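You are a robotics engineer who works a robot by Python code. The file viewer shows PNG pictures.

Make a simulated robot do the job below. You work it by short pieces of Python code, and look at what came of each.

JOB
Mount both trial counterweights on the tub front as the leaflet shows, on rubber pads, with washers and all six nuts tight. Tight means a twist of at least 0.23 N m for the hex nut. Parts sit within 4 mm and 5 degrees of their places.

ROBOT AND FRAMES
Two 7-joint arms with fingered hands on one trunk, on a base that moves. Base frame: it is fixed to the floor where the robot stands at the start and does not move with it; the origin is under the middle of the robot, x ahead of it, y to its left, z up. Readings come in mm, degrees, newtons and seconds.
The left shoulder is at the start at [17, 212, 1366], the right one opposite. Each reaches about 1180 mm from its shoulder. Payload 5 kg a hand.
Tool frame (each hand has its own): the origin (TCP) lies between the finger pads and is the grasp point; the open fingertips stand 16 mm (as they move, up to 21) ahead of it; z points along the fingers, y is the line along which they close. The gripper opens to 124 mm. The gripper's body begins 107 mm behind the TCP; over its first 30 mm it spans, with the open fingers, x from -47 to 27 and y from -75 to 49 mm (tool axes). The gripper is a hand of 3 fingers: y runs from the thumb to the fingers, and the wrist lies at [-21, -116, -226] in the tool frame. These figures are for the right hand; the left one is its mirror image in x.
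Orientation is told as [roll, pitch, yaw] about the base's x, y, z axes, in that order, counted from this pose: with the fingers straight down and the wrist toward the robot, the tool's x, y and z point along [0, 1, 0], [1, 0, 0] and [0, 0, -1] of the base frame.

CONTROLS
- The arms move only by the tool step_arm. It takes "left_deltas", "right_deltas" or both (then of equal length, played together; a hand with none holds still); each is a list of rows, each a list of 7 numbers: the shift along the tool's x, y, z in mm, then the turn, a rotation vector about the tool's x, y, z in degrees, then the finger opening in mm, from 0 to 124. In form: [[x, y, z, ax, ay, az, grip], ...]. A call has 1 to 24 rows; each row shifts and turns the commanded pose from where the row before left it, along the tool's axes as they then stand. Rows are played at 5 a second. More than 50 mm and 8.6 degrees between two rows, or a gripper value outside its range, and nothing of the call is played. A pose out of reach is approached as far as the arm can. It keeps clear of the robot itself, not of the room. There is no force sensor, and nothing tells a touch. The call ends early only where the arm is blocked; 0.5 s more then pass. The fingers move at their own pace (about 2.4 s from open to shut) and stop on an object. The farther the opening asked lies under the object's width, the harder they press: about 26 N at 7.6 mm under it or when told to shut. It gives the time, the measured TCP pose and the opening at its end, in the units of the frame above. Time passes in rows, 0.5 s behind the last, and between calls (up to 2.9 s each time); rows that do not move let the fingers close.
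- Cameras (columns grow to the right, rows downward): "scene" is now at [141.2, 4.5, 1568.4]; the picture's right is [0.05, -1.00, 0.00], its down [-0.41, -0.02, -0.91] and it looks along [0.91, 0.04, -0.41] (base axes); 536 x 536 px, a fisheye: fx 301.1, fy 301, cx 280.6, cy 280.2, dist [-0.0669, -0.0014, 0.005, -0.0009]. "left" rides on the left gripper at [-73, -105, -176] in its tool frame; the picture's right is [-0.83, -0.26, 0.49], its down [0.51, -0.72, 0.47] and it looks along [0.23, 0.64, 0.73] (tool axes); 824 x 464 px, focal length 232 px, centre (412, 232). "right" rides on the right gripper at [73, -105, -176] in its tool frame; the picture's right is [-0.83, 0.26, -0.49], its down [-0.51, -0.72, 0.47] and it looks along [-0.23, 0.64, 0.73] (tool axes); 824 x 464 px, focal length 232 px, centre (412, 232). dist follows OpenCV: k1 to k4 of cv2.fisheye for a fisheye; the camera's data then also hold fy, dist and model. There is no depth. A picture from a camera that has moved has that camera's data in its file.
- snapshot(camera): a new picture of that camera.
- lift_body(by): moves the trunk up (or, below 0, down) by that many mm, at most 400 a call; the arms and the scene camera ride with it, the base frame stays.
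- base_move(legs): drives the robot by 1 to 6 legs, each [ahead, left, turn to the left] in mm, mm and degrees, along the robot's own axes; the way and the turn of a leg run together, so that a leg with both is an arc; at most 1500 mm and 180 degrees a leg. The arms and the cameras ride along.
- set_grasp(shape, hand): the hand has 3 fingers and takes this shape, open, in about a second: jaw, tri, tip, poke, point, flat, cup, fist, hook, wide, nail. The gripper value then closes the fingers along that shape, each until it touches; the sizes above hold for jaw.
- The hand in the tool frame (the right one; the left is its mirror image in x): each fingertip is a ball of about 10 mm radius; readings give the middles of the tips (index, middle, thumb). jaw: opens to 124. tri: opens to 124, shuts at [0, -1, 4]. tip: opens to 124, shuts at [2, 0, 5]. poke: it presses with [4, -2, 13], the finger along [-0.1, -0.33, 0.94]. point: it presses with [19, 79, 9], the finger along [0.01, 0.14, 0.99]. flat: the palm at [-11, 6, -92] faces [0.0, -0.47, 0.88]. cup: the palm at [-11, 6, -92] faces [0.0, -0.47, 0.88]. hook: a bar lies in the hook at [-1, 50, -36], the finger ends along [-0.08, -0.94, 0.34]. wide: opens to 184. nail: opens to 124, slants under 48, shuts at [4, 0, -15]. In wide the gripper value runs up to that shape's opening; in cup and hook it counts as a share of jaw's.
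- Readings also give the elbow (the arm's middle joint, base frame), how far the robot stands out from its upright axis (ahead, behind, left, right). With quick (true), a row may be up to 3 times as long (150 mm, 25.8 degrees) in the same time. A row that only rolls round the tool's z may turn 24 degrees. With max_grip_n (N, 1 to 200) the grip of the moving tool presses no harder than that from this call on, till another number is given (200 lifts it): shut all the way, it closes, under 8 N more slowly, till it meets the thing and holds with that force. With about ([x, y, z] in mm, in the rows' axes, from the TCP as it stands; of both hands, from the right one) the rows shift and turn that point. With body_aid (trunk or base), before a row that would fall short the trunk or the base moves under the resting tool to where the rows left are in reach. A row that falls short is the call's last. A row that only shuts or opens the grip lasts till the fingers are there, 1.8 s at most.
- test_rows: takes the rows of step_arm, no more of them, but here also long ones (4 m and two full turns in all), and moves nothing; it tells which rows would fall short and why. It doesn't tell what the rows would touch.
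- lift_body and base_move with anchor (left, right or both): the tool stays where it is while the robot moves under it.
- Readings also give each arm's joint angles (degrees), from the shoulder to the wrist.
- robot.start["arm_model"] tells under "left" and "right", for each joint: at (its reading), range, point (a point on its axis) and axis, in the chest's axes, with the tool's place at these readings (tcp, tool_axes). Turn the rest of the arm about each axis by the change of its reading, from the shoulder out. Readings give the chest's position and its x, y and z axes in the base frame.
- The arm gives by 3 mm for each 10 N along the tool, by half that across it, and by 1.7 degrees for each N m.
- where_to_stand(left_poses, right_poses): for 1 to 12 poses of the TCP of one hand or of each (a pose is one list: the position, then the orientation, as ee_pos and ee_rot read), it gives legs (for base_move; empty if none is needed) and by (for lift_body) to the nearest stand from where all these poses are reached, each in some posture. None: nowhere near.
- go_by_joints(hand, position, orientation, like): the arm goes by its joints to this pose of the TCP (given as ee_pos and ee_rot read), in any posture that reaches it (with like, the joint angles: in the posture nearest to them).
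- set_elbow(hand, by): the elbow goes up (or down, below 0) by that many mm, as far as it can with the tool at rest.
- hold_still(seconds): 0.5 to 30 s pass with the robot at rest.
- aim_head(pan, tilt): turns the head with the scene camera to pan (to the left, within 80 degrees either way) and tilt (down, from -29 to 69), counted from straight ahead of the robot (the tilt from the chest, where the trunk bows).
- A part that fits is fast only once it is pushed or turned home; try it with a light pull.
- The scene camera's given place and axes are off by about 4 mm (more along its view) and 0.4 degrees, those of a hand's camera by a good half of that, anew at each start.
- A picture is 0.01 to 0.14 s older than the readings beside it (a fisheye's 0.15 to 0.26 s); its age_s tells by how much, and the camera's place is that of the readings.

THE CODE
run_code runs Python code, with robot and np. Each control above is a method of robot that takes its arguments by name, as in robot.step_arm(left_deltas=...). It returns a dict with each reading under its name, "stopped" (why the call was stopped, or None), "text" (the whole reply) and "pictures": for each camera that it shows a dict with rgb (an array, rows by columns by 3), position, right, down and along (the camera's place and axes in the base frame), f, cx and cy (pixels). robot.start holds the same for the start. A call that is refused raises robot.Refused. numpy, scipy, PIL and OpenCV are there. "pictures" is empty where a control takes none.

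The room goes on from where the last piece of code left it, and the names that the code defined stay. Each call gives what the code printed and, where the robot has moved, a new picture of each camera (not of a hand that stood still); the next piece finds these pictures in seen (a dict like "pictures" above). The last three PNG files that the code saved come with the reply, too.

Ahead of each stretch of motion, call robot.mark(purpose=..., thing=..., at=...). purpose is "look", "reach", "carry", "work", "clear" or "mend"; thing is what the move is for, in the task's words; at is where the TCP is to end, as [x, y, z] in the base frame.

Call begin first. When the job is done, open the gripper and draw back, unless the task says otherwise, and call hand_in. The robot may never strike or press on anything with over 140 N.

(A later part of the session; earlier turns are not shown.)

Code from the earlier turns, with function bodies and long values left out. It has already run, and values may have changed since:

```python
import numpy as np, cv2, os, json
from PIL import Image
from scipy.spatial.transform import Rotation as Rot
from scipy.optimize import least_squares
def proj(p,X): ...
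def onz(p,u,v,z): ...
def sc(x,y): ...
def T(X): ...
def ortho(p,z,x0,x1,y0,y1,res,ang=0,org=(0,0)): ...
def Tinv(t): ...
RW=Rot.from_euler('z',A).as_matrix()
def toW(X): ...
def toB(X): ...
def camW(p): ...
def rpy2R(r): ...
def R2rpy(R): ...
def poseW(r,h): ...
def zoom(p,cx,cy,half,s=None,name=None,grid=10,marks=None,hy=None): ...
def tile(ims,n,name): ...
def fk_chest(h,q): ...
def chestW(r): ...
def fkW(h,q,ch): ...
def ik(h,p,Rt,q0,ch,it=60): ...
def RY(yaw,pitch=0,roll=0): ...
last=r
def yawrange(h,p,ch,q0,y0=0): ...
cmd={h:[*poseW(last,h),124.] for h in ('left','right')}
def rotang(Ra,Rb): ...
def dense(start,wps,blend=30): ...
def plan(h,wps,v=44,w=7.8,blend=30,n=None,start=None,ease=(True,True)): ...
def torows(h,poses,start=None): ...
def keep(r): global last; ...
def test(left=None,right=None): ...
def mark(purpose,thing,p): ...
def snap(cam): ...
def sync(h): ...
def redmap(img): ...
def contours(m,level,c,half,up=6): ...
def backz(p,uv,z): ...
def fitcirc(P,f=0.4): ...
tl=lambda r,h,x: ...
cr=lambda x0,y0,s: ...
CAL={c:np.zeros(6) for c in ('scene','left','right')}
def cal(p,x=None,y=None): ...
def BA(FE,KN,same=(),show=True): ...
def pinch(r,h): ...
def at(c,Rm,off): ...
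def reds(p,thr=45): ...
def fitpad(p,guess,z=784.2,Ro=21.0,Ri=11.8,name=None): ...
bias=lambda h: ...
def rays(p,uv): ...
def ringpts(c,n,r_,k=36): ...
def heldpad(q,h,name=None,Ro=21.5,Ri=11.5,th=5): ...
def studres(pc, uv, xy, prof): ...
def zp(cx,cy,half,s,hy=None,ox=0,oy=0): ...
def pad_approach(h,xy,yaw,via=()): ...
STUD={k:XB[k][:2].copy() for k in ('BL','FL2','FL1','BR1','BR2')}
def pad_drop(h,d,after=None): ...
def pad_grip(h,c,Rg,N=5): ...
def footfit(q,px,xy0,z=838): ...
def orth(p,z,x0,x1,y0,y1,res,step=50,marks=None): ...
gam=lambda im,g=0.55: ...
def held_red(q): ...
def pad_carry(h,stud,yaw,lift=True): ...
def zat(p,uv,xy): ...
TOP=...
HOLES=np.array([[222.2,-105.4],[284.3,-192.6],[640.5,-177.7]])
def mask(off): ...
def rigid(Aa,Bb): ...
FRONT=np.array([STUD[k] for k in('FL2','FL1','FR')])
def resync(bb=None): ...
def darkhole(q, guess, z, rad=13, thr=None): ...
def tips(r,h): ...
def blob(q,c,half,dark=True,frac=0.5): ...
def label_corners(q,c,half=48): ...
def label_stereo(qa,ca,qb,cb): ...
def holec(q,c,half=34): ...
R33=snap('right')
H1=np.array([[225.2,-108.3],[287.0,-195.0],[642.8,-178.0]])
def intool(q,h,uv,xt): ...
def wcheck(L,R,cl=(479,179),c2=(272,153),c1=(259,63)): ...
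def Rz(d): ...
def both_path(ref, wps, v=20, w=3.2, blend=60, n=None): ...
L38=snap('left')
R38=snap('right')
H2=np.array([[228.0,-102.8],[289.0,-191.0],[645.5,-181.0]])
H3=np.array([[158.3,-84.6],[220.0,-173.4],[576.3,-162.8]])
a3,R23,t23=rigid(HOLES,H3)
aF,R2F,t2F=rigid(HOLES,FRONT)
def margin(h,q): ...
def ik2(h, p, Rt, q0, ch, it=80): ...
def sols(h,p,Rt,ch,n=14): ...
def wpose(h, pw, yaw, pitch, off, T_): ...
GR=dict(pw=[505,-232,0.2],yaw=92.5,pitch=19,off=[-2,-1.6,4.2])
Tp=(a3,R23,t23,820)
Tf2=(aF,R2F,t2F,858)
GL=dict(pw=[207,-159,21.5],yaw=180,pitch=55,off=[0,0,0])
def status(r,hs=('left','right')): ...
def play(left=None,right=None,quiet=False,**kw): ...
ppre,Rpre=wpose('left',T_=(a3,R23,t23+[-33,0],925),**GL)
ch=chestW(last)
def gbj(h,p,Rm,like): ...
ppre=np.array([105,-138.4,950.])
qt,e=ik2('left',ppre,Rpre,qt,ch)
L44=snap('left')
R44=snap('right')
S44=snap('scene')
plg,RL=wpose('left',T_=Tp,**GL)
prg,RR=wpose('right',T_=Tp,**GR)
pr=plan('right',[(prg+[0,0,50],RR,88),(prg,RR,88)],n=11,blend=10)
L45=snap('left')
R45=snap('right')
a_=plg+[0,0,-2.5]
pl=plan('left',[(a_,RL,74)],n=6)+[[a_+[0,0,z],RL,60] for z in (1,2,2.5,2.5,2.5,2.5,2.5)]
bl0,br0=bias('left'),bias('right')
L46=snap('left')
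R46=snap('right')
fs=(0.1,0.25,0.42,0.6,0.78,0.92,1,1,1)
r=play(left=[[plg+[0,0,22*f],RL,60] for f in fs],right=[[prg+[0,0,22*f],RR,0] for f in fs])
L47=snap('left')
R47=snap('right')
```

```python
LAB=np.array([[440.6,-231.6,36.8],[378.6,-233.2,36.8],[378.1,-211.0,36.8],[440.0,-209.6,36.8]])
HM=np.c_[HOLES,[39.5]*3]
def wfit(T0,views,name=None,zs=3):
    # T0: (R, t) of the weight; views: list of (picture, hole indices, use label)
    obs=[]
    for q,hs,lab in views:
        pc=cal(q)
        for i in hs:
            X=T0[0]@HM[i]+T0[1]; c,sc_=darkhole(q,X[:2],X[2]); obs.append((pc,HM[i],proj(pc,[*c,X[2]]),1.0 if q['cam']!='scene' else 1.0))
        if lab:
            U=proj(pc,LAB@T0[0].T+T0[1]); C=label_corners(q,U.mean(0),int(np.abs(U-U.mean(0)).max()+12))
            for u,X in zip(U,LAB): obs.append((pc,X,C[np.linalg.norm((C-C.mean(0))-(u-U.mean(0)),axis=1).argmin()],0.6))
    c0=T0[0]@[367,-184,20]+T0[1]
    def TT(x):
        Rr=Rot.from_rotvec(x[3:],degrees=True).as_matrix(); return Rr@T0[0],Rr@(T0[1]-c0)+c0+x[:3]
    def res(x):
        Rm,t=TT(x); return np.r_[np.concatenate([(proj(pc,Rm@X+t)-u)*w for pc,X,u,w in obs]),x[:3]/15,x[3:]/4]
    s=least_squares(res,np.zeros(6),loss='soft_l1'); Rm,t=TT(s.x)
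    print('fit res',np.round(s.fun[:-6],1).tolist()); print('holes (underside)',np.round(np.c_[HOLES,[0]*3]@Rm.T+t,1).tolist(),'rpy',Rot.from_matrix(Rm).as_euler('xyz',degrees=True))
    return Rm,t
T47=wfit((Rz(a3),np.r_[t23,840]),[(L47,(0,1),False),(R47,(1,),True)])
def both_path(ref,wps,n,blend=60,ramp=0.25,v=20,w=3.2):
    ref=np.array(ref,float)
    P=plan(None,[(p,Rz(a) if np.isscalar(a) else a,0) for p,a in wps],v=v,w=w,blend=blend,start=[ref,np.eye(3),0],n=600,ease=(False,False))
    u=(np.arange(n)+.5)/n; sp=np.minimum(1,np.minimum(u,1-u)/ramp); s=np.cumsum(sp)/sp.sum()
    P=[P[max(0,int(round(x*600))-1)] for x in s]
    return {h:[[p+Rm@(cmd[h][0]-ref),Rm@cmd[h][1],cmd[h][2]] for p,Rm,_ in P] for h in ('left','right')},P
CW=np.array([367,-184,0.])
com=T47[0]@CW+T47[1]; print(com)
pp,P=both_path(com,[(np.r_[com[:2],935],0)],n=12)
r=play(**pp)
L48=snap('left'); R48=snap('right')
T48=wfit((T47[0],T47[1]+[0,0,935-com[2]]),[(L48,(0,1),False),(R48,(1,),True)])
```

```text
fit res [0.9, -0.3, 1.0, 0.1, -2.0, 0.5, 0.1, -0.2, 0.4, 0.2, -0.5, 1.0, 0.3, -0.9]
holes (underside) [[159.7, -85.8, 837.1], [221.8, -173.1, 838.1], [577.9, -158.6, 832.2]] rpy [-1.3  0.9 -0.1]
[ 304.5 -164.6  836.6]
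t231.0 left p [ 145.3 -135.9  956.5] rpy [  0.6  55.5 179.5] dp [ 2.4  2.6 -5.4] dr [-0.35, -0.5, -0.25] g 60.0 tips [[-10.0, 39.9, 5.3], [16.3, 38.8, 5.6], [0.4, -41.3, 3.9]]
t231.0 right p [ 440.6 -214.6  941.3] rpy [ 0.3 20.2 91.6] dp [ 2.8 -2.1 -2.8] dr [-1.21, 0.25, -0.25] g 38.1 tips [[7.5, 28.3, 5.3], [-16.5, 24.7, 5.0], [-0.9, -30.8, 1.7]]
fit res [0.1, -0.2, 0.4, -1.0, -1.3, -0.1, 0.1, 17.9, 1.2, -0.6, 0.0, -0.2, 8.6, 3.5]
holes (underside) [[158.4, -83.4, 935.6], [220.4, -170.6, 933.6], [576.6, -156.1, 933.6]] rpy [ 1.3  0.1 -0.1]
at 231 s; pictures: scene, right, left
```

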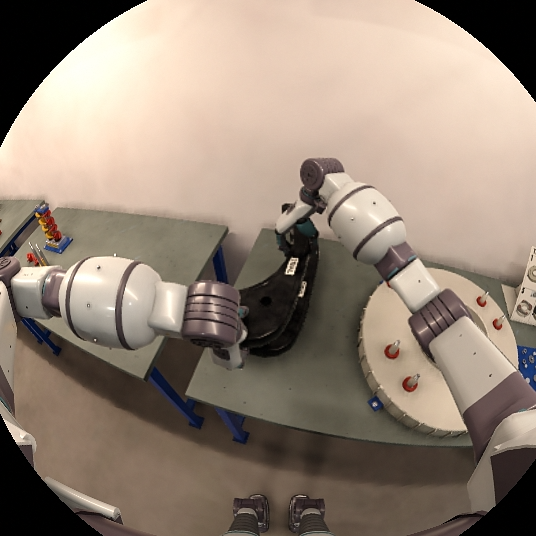

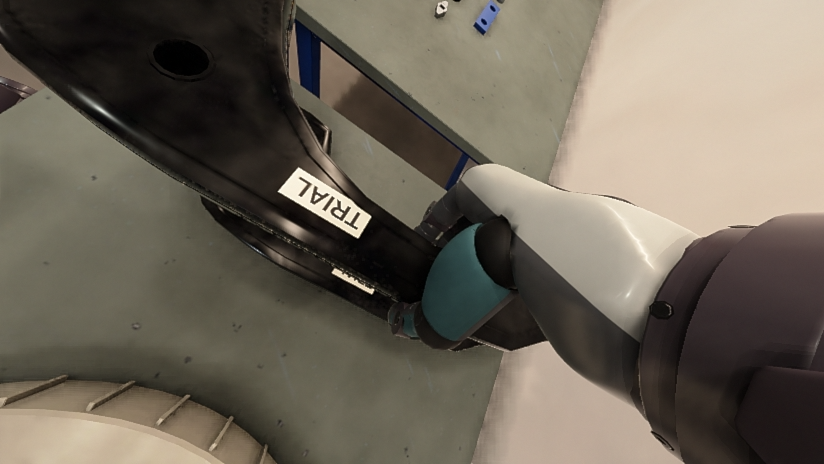

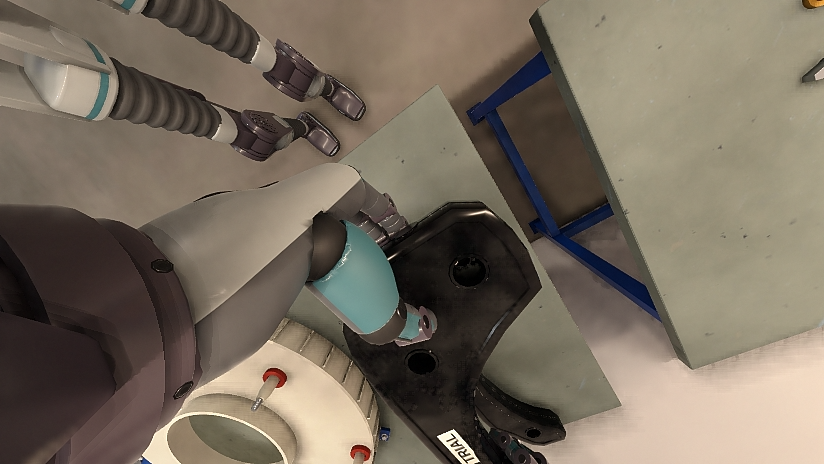

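```python
Hc=np.array([[159.2,-84.8],[221.2,-172.2],[577.3,-157.6]])
th,R2,t2=rigid(Hc,FRONT); com=np.array([304,-163.5,933.5]); cf=R2@com[:2]+t2; print(th,cf)
pp,P=both_path(com,[([255,-420,935],-45),([*cf,933],th)],n=24,blend=200)
print([round(np.linalg.norm(np.diff([x[0] for x in pp[h]],axis=0),axis=1).max(),1) for h in pp])
t=test(**pp)
if 'every row is in reach' in t['text']:
    r=play(**pp); print(r['left_joint angles'],r['right_joint angles'])
    L49=snap('left'); R49=snap('right'); S49=snap('scene')
```

```text
-91.35176085085551 [ 154.8 -657.3]
[np.float64(24.1), np.float64(41.5)]
24 rows: every row is in reach
left fingertips at the last pose, as now bent (base frame): [[1009.0, -340.0, 926.0], [990.0, -356.0, 926.0], [1031.0, -381.0, 993.0]]
right fingertips at the last pose, as now bent (base frame): [[1159.0, -613.0, 930.0], [1172.0, -633.0, 931.0], [1123.0, -656.0, 952.0]]
t236.3 left p [ 184.9 -497.   956.2] rpy [ 0.9 55.7 88.4] dp [ 1.2 -0.2 -5.2] dr [-0.68, 0.53, -0.24] g 60.2 tips [[-8.4, 40.0, 4.0], [16.3, 38.8, 5.6], [0.4, -41.3, 3.9]]
t236.3 right p [ 102.2 -792.1  942.9] rpy [ 0.4 20.1  0.3] dp [-0.5 -2.1 -0.7] dr [0.37, 1.1, -0.24] g 37.5 tips [[7.5, 28.3, 5.3], [-16.5, 24.7, 5.0], [-0.9, -30.8, 1.7]]
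[90.8, 12.6, -103.4, 107.8, -100.0, 60.0, -10.8] [-27.0, 40.4, 42.1, 131.5, 51.7, -92.5, 16.8]
at 236 s; pictures: scene, right, left
```

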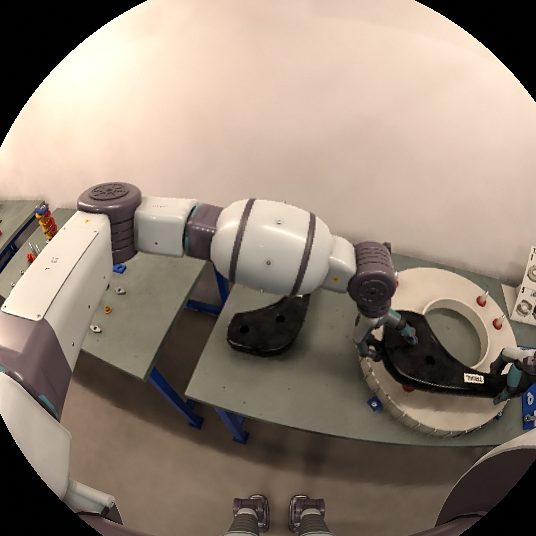

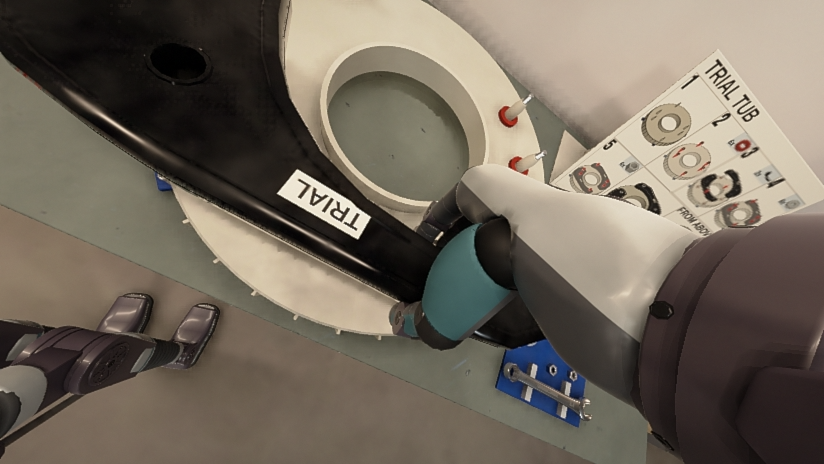

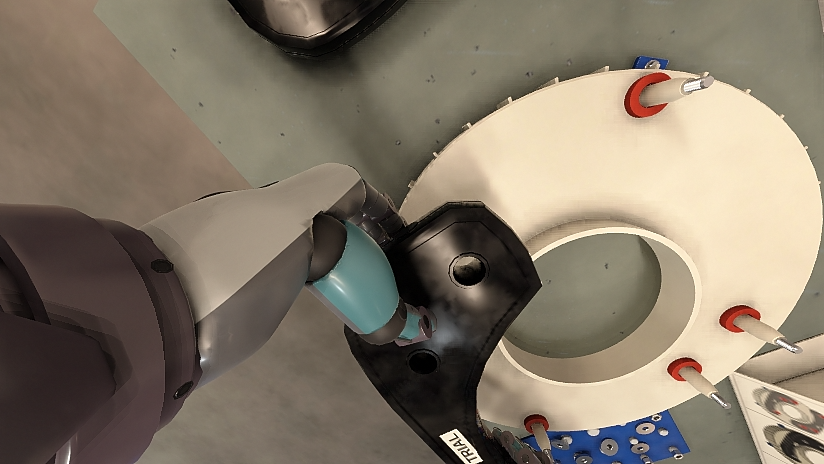

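```python
def label_corners(q,c,half=48):
    g=q['rgb'].astype(float).min(-1); cs=contours(g,110,c,half)
    cs=[k for k in cs if cv2.pointPolygonTest(k.astype(np.float32),(float(c[0]),float(c[1])),True)>-6 and len(k)>200]
    cs=sorted(cs,key=lambda k:-cv2.contourArea(k.astype(np.float32))); P=cs[0]; k=cv2.convexHull(P.astype(np.float32))[:,0]
    for e in np.arange(1,12,0.5):
        a4=cv2.approxPolyDP(k[:,None],e,True)[:,0]
        if len(a4)==4: break
    L=[]
    for i in range(4):
        a_,b_=a4[i],a4[(i+1)%4]; u=(b_-a_)/np.linalg.norm(b_-a_); t=(P-a_)@u; dd=(P-a_)@[-u[1],u[0]]
        s=(t>1.5)&(t<np.linalg.norm(b_-a_)-1.5)&(abs(dd)<1.5); m_=P[s].mean(0); v=np.linalg.svd(P[s]-m_)[2][1]; L.append((v,v@m_))
    return np.array([np.linalg.solve([L[i-1][0],L[i][0]],[L[i-1][1],L[i][1]]) for i in range(4)])
T49=wfit((Rz(aF),np.r_[t2F,933]),[(L49,(0,1),False),(R49,(1,),True)])
print(FRONT)
def studmarks(q): return proj(cal(q),np.array([[*v,z] for v in STUD.values() for z in (899.6,)]))
def wmarks(q,T_): return proj(cal(q),np.vstack([ringpts(T_[0]@h_+T_[1],T_[0][:,2],13,12) for h_ in HM]+[np.c_[TOP,[38]*len(TOP)]@T_[0].T+T_[1]]))
tile([zoom(L49,700,85,30,7,marks=studmarks(L49)),zoom(L49,785,340,30,7,marks=studmarks(L49)),zoom(L49,718,395,30,7,marks=studmarks(L49)),zoom(L49,542,435,30,7,marks=studmarks(L49)),zoom(R49,525,130,42,5,marks=studmarks(R49)),gam(zoom(L49,468,270,30,7,marks=np.vstack([studmarks(L49),wmarks(L49,T49)])))],3,'a.png')
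Image.fromarray(gam(zoom(S49,455,360,80,7,hy=60,marks=wmarks(S49,T49)))).save('b.png')
Image.fromarray(gam(zoom(R49,350,200,230,3,hy=170,grid=20,marks=wmarks(R49,T49)))).save('c.png')
```

```text
fit res [1.0, -0.4, 1.0, 0.1, -3.0, 0.5, 0.1, -0.2, 0.5, 0.5, -0.6, 1.2, 0.3, -1.0]
holes (underside) [[236.2, -512.5, 935.9], [148.1, -573.4, 935.8], [158.0, -929.8, 932.5]] rpy [ -0.4   0.5 -90.8]
[[ 236.8 -514.2]
 [ 148.3 -574.8]
 [ 154.2 -930.5]]
at 236 s; pictures: a.png, b.png, c.png
```

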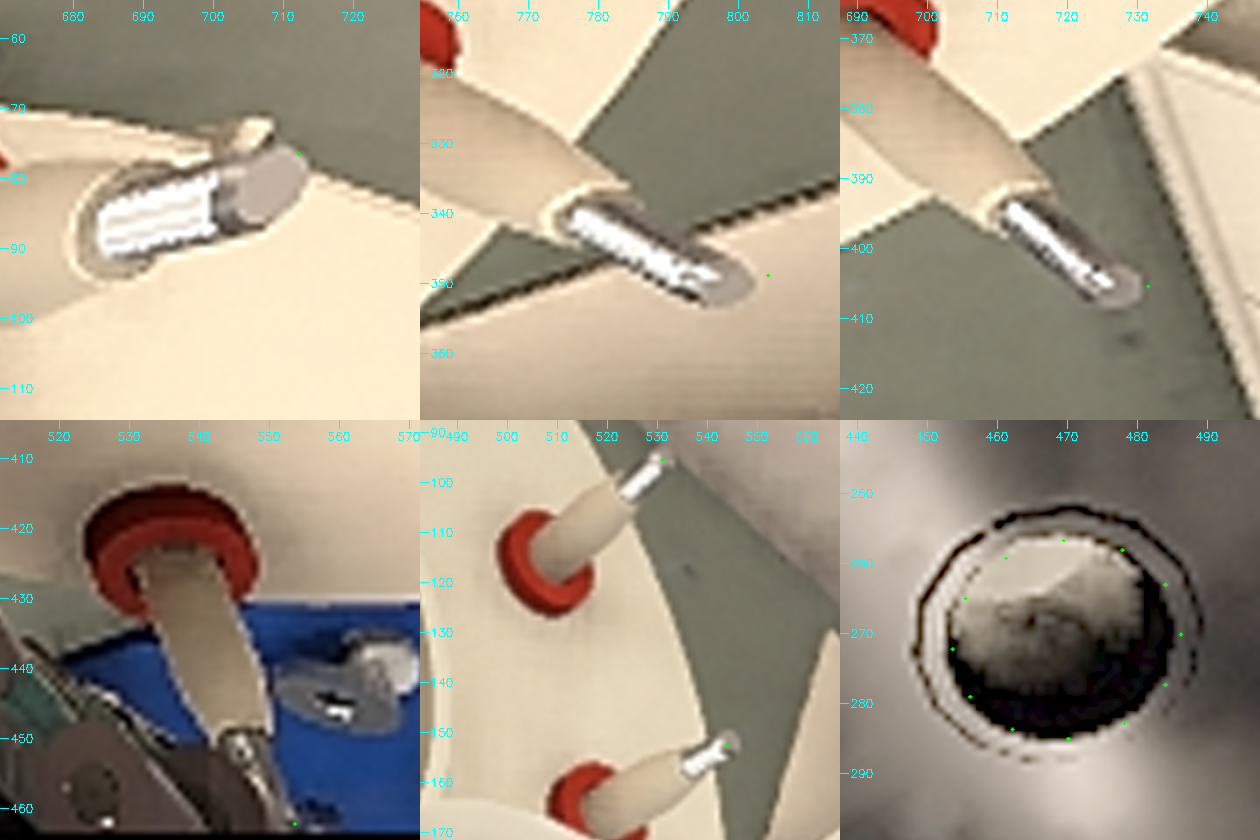

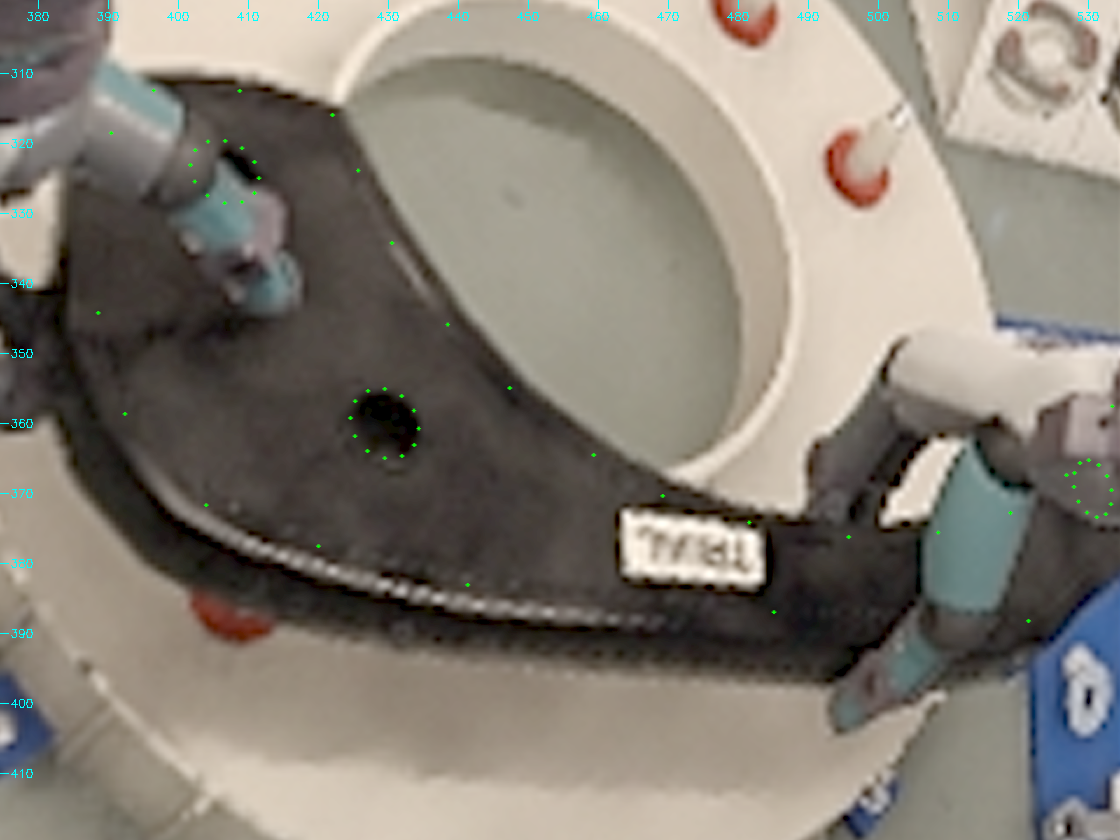

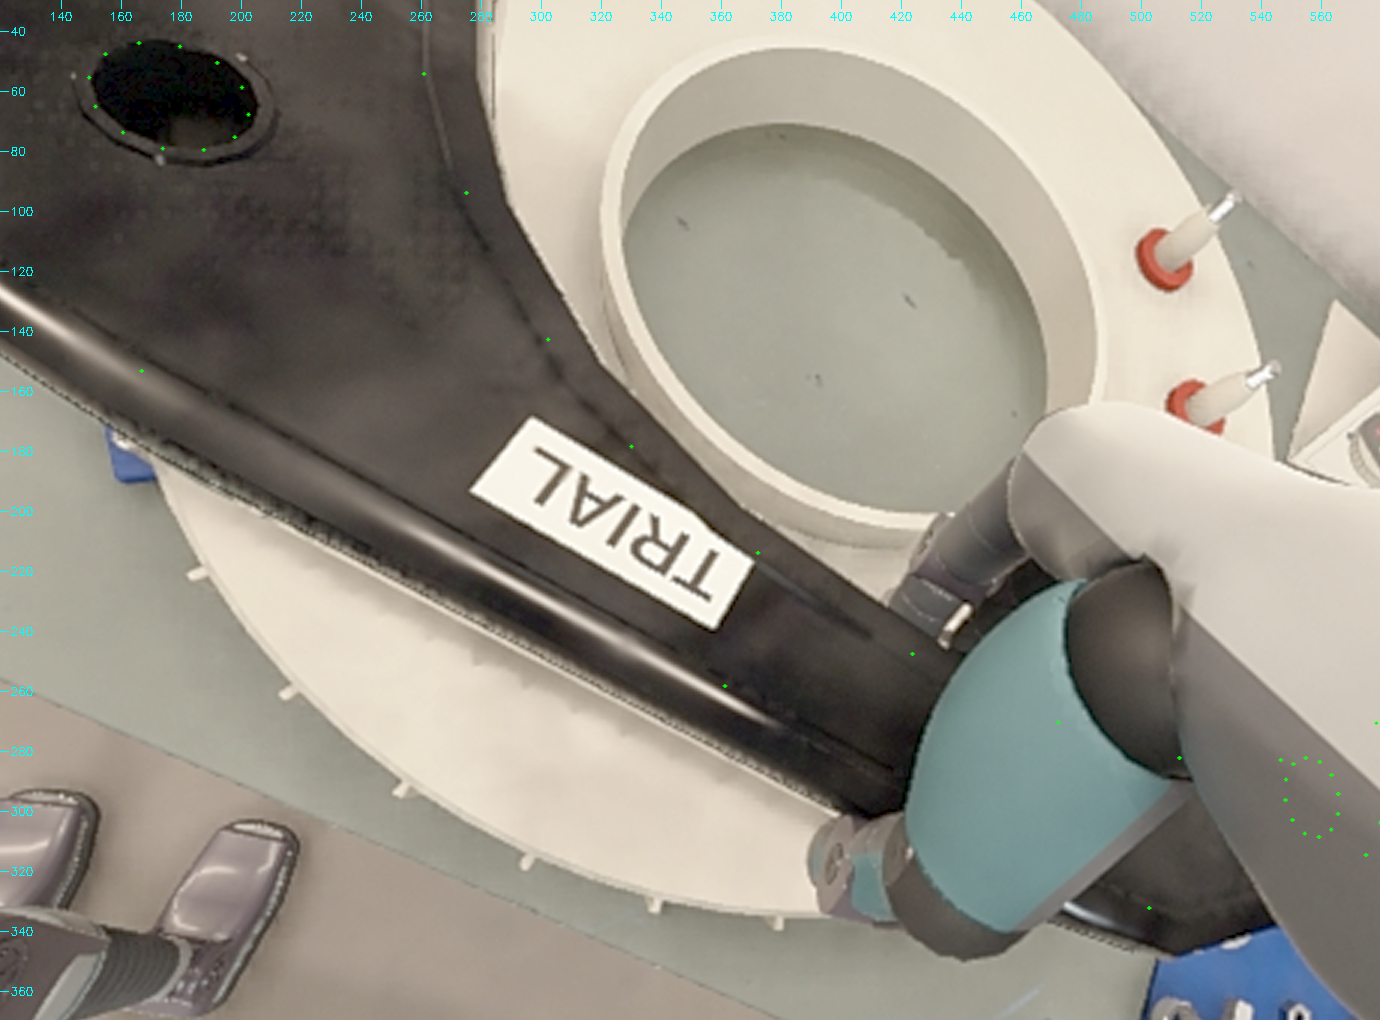

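```python
# label and outer corner relative to the three holes, from pictures with the weight flat on the stack
LB=[]
for q,Hq,c in ((R38,H2,(357,296)),(L38,H2,(506,171)),(R33,H1,(343,266))):
    hs=np.array([darkhole(q,h_,859.3)[0] for h_ in Hq]); use=[0,1,2] if q is not R33 else [1,2]
    a_,R2_,t2_=rigid(hs[use],HOLES[use]); C=backz(cal(q),label_corners(q,c),857)[:,:2]@R2_.T+t2_
    C=np.array([C[np.linalg.norm(C-l[:2],axis=1).argmin()] for l in LAB]); LB.append(C); print(C.tolist() if 0 else np.round(C,1).tolist(), np.round(hs@R2_.T+t2_-HOLES,1).tolist())
LAB=np.c_[(LB[0]*2+LB[1]+LB[2]*2)/5,[37]*4]
def fixcam(q,obs,sig=(1.5,1.5,1.5,.3,.3,.3)):
    def res(y): return np.r_[np.concatenate([(proj(cal(q,None,y),X)-[u,v])/0.5 for X,u,v in obs]),y/sig]
    s=least_squares(res,np.zeros(6)); print('cam fix',np.round(s.x,2).tolist(),np.round(s.fun[:-6]*.5,1).tolist())
    pc=cal(q,None,s.x); out=dict(q); M=np.stack([pc['right'],pc['down'],pc['along']],1)@Rot.from_rotvec(CAL[q['cam']][3:],degrees=True).as_matrix().T
    out['right'],out['down'],out['along']=M.T; out['position']=pc['position']-M@CAL[q['cam']][:3]; return out
S3d=lambda k:np.r_[STUD[k],899.6]
L49f=fixcam(L49,[(S3d('BL'),707.6,80.8),(S3d('BR1'),798,350),(S3d('BR2'),726.6,405.5),(np.r_[STUD['FR'],844],536.2,426.3)])
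R49f=fixcam(R49,[(S3d('BR1'),531.5,95.3),(S3d('BR2'),544.5,152)])
T49=wfit(T49,[(L49f,(0,1),False),(R49f,(1,),True)])
T49b=wfit(T49,[(R49f,(1,),True)])
```

```text
[[442.2, -233.1], [380.8, -234.8], [380.1, -210.9], [441.8, -211.8]] [[-0.5, 0.4], [-0.2, -0.4], [0.7, -0.0]]
[[443.1, -233.0], [381.9, -234.9], [381.1, -211.3], [442.3, -212.2]] [[0.5, -0.1], [0.4, 0.1], [-0.9, 0.1]]
[[441.6, -232.4], [380.3, -233.9], [379.7, -210.7], [441.0, -211.8]] [[-0.1, 0.2], [0.5, 0.0], [-0.5, -0.0]]
cam fix [-0.42, -0.94, 0.38, 0.21, 0.5, -0.11] [-0.1, -0.1, -0.1, -0.2, 0.3, 0.6, -0.1, -0.7]
cam fix [-0.2, 0.19, 0.04, -0.02, -0.06, 0.01] [-0.0, -0.1, -0.0, 0.1]
fit res [1.0, -0.6, -0.2, -0.3, -1.1, 0.0, 0.3, 0.3, 0.4, 0.7, 0.3, 0.3, 0.6, -0.2]
holes (underside) [[238.5, -514.6, 932.7], [149.6, -574.2, 934.6], [154.8, -930.5, 947.3]] rpy [  0.2  -2.  -91.6]
fit res [0.0, -0.0, -0.2, 0.1, -0.0, 0.2, 0.1, 0.0, 0.1, -0.3]
holes (underside) [[239.3, -515.0, 930.5], [150.1, -574.0, 933.7], [152.8, -930.2, 947.2]] rpy [ -0.5  -2.2 -92. ]
at 236 s; pictures: none, as the robot has not moved
```

```python
pl0,pr0=cmd['left'][0].copy(),cmd['right'][0].copy(); RL,RR=cmd['left'][1],cmd['right'][1]
bl0,br0=bias('left'),bias('right')
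r=play(left=plan('left',[(pl0+[-1.5,0,-46],RL,60)],n=9),right=plan('right',[(pr0+[-0.8,0,-53],RR,0)],n=9))
print('change',bias('left')-bl0,bias('right')-br0)
L50=snap('left'); R50=snap('right')
T50=wfit((Rz(aF),np.r_[t2F,888]),[(L50,(0,1),False),(R50,(1,),True)])
tile([gam(zoom(L50,445,315,80,6)),gam(zoom(R50,180,62,60,8))],2,'a.png')
```

```text
t238.5 left p [ 184.9 -498.5  909.8] rpy [ 0.9 55.7 88.4] dp [ 2.7 -1.6 -5.6] dr [-0.68, 0.53, -0.24] g 60.1 tips [[-8.8, 39.8, 4.3], [16.3, 38.8, 5.6], [0.4, -41.3, 3.9]]
t238.5 right p [ 102.  -792.5  889.5] rpy [ 0.8 20.1  0.2] dp [ 0.1 -2.5 -1.1] dr [0.75, 1.1, -0.47] g 37.1 tips [[7.5, 28.3, 5.3], [-16.5, 24.7, 5.0], [-2.2, -31.3, 2.0]]
change [ 1.5 -1.5 -0.4] [ 0.5 -0.4 -0.4]
fit res [0.8, -0.5, 0.1, -1.2, -2.3, -0.1, 1.0, 0.8, 0.2, 1.0, 0.2, 0.2, 1.3, 0.0]
holes (underside) [[238.1, -517.2, 884.4], [149.1, -576.7, 885.0], [153.2, -933.0, 894.7]] rpy [  0.7  -1.5 -91.7]
at 239 s; pictures: scene, right, left, a.png
```

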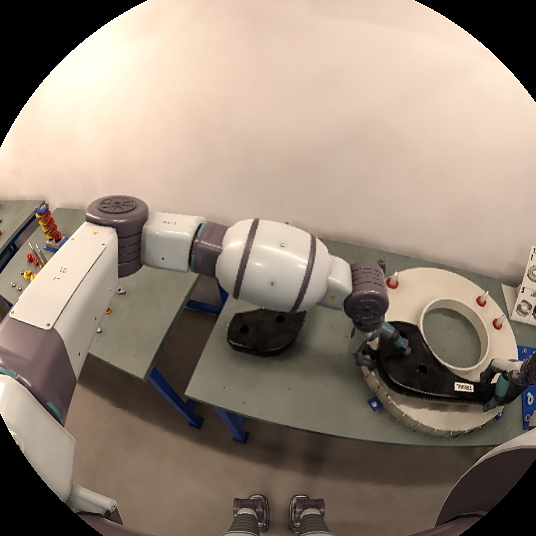

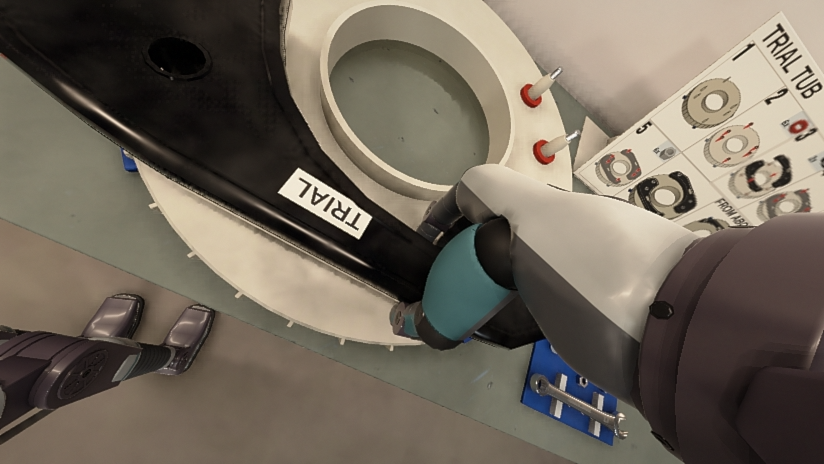

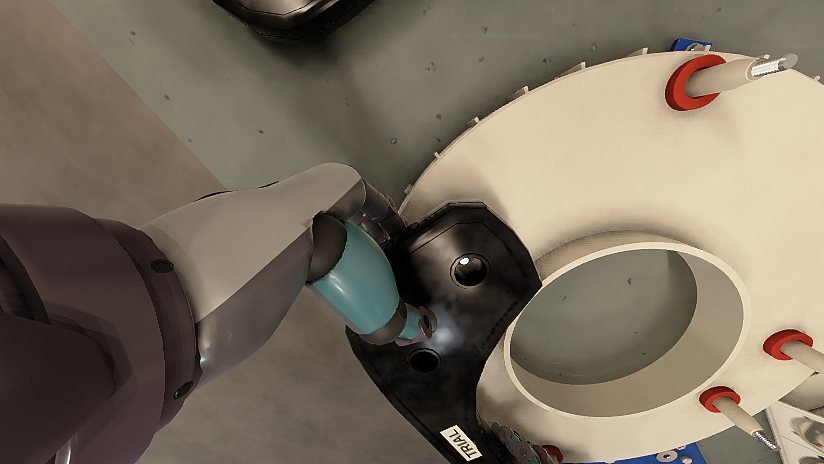

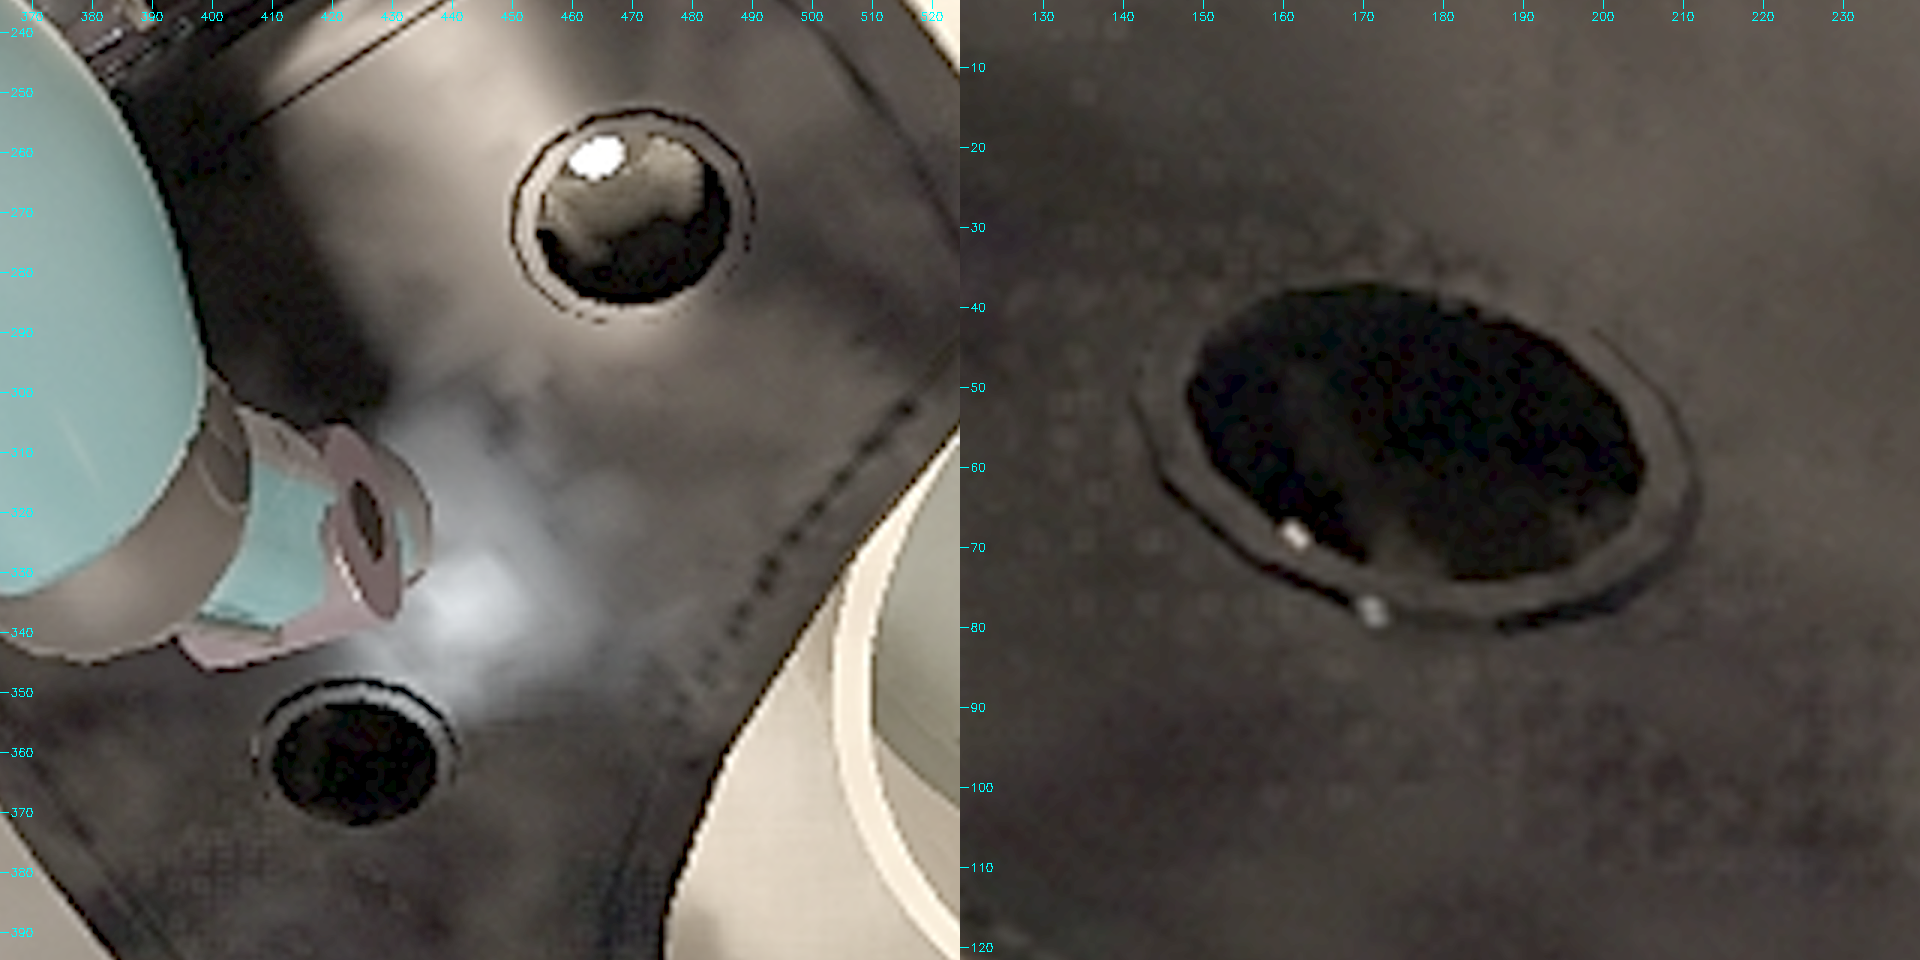

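```python
st=onz(cal(L50),463.6,260.6,899.6); hc=onz(cal(L50),470.2,271.2,924.5); print(st,hc,st-hc)
d=np.r_[np.clip((st-hc)[:2],-3,3),0]
pl0,pr0=cmd['left'][0].copy(),cmd['right'][0].copy()
bl0,br0=bias('left'),bias('right'); zl,zr=tips(last,'left')[:2,2].min(),tips(last,'right')[:2,2].min(); print(zl,zr)
r=play(left=plan('left',[(pl0+d+[0,0,-5],RL,60),(pl0+d+[0,0,849-zl],RL,60)],n=8,blend=3),right=plan('right',[(pr0+d*[0.5,1,0]+[0,0,-5],RR,0),(pr0+d*[0.5,1,0]+[0,0,849-zr],RR,0)],n=8,blend=3))
print('change',bias('left')-bl0,bias('right')-br0); print(tips(r,'left')); print(tips(r,'right'))
L51=snap('left'); R51=snap('right')
T51=wfit((Rz(aF),np.r_[t2F,862]),[(L51,(0,1),False),(R51,(1,),True)])
tile([gam(zoom(L51,445,315,80,5)),gam(zoom(R51,180,62,60,6))],2,'a.png')
```

```text
[ 234.2 -516.9  899.6] [ 237.2 -515.6  924.5] [ -3.   -1.2 -24.9]
874.4205317624362 874.8960547893547
t240.6 left p [ 182.2 -495.7  885.9] rpy [ 0.6 55.4 88.1] dp [ 2.9  2.4 -4.1] dr [-0.39, 0.36, -0.29] g 59.6 tips [[-8.8, 39.8, 4.3], [16.2, 38.8, 4.0], [0.4, -41.3, 3.9]]
t240.6 right p [ 101.  -793.9  864.9] rpy [ 0.7 19.9  0.4] dp [ 0.6 -2.7  0.2] dr [0.65, 0.9, -0.24] g 37.3 tips [[7.5, 28.3, 5.3], [-16.5, 24.7, 5.0], [-1.7, -31.3, 3.1]]
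change [0.2 4.  1.5] [ 0.5 -0.2  1.3]
[[ 191.6 -477.   850.6]
 [ 166.6 -476.3  851.8]
 [ 180.8 -522.3  917.7]]
[[ 125.8 -786.2  850.4]
 [ 122.6 -810.2  851.6]
 [  70.5 -795.8  872.6]]
fit res [1.1, -0.5, 0.3, -0.2, -2.8, 0.3, 0.3, 0.1, 0.3, 0.9, 0.1, 0.2, 0.3, -0.4]
holes (underside) [[235.6, -513.4, 862.5], [147.3, -574.0, 861.5], [156.2, -930.4, 860.7]] rpy [  0.6   0.2 -91. ]
at 241 s; pictures: scene, right, left, a.png
```

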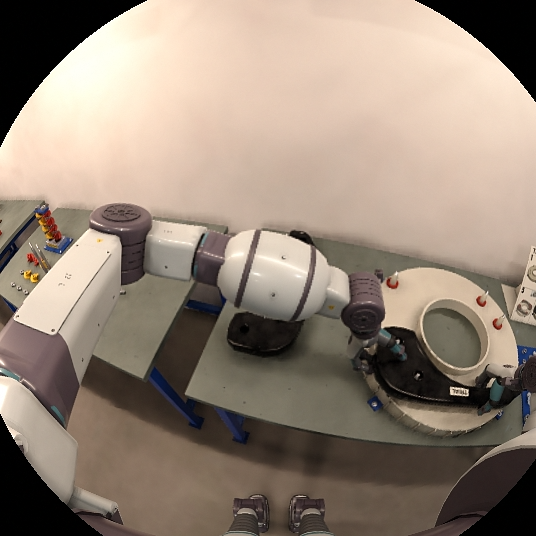

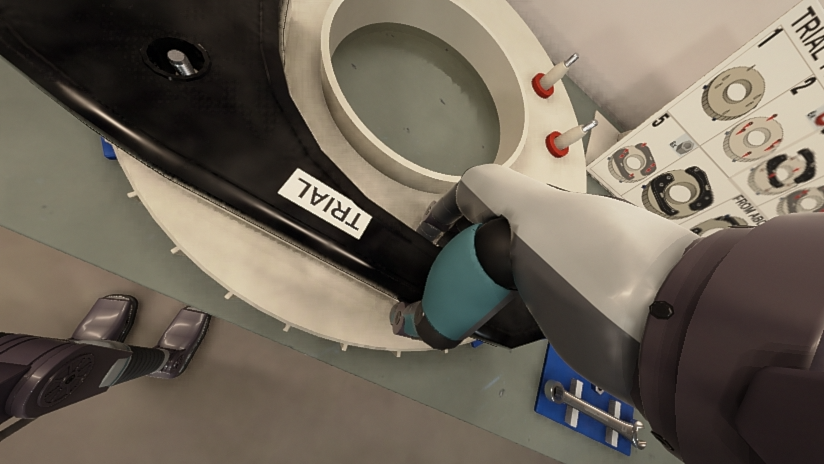

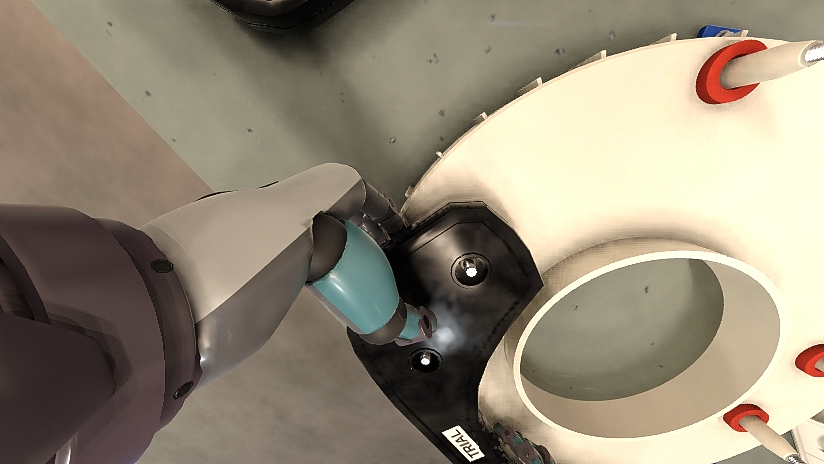

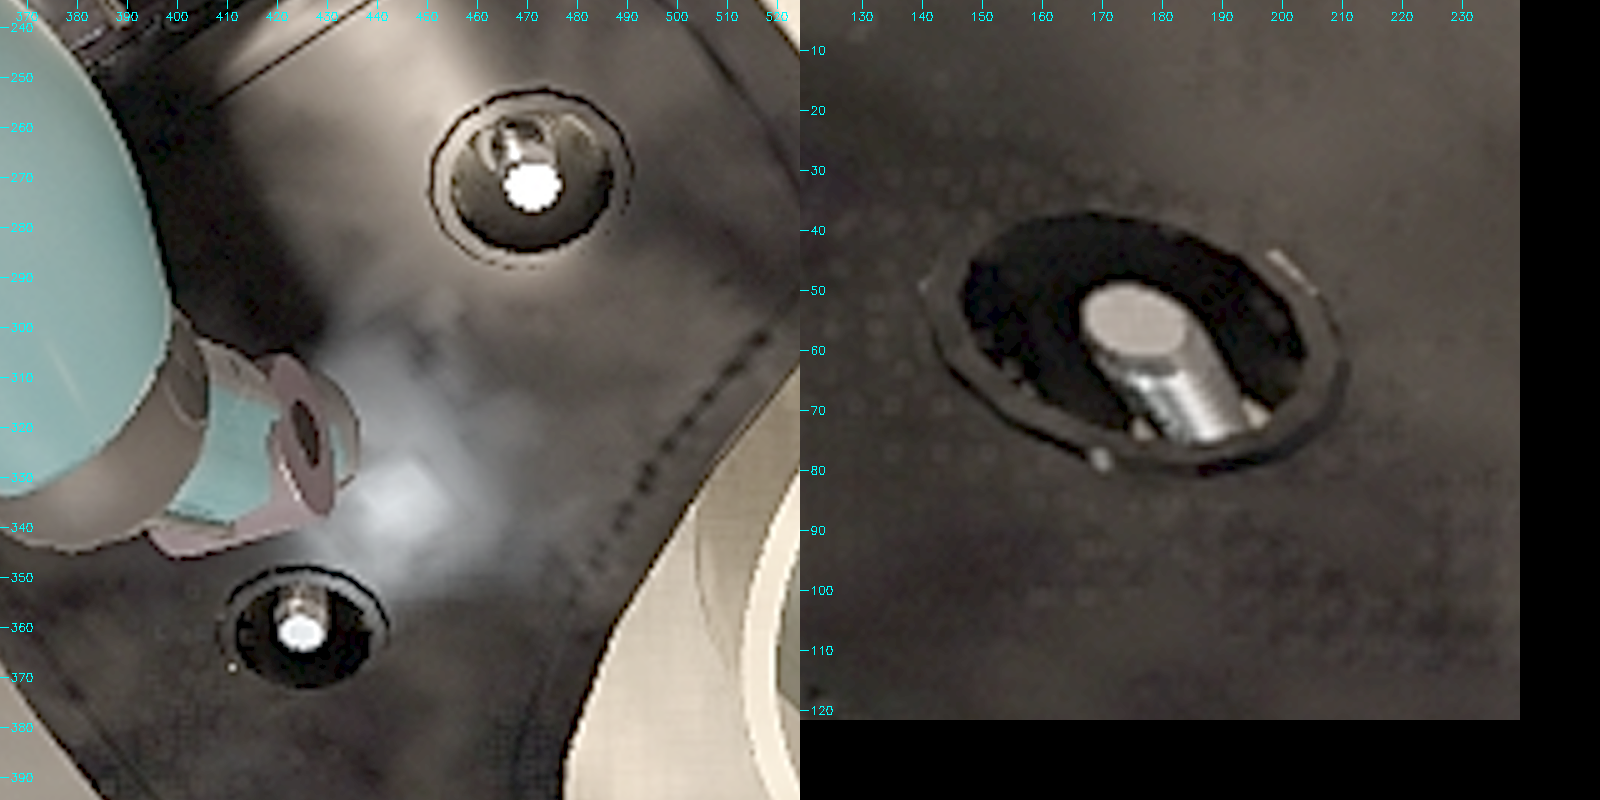

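```python
pl0,pr0=cmd['left'][0].copy(),cmd['right'][0].copy()
mark('clear','trial counterweight',pl0+[0,42,-5])
path=[[pl0+[0,y,z],RL,60] for y,z in ((2,-1.5),(6,-2.5),(10,-2.5),(14,-2.5),(17,-2.5),(20,-2.5),(23,-2.5),(26,-3),(29,-3.5),(33,-4),(38,-4),(42,-4))]
r=play(left=path); print(tips(r,'left'))
L52=snap('left'); R52=snap('right')
r=play(right=[[pr0+[0,0,z],RR,g] for g,z in ((36,-1),(42,-1),(47,-1),(52,-0.5),(57,0),(62,0.5),(67,1),(72,2),(78,3),(84,4),(88,4))]); print(tips(r,'right'))
L53=snap('left'); R53=snap('right')
T53=wfit((Rz(aF),np.r_[t2F,845]),[(L53,(0,),False),(R53,(1,),True)])
tile([gam(p['rgb']) for p in (L52,R52,L53,R53)],2,'a.png')
```

```text
t244.0 left p [ 180.  -453.8  884.9] rpy [ 0.4 55.1 88.1] dp [ 0.8  2.3 -1.1] dr [-0.09, 0.23, -0.13] g 60.0 tips [[-8.6, 38.8, 5.3], [14.9, 40.5, 5.0], [0.4, -41.3, 3.9]]
[[ 189.2 -436.3  850. ]
 [ 165.7 -434.2  848.9]
 [ 178.7 -480.6  916.5]]
t248.5 right p [ 100.5 -791.2  872.4] rpy [ 0.4 17.8  0.6] dp [0.  0.  3.7] dr [0.39, -1.2, 0.07] g 88.6 tips [[9.3, 59.9, 3.9], [-15.5, 53.0, 4.7], [0.3, -55.3, 4.0]]
[[ 156.2 -781.3  850.4]
 [ 149.6 -806.1  851.6]
 [  46.6 -791.4  885.5]]
fit res [1.8, -0.7, -3.4, 0.3, 0.3, 0.0, 0.5, 0.8, 0.3, 0.2, 0.2, -0.3]
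holes (underside) [[235.0, -512.3, 851.5], [147.2, -573.5, 848.0], [158.8, -929.7, 840.6]] rpy [  1.4   1.2 -90.5]
at 249 s; pictures: scene, right, left, a.png
```

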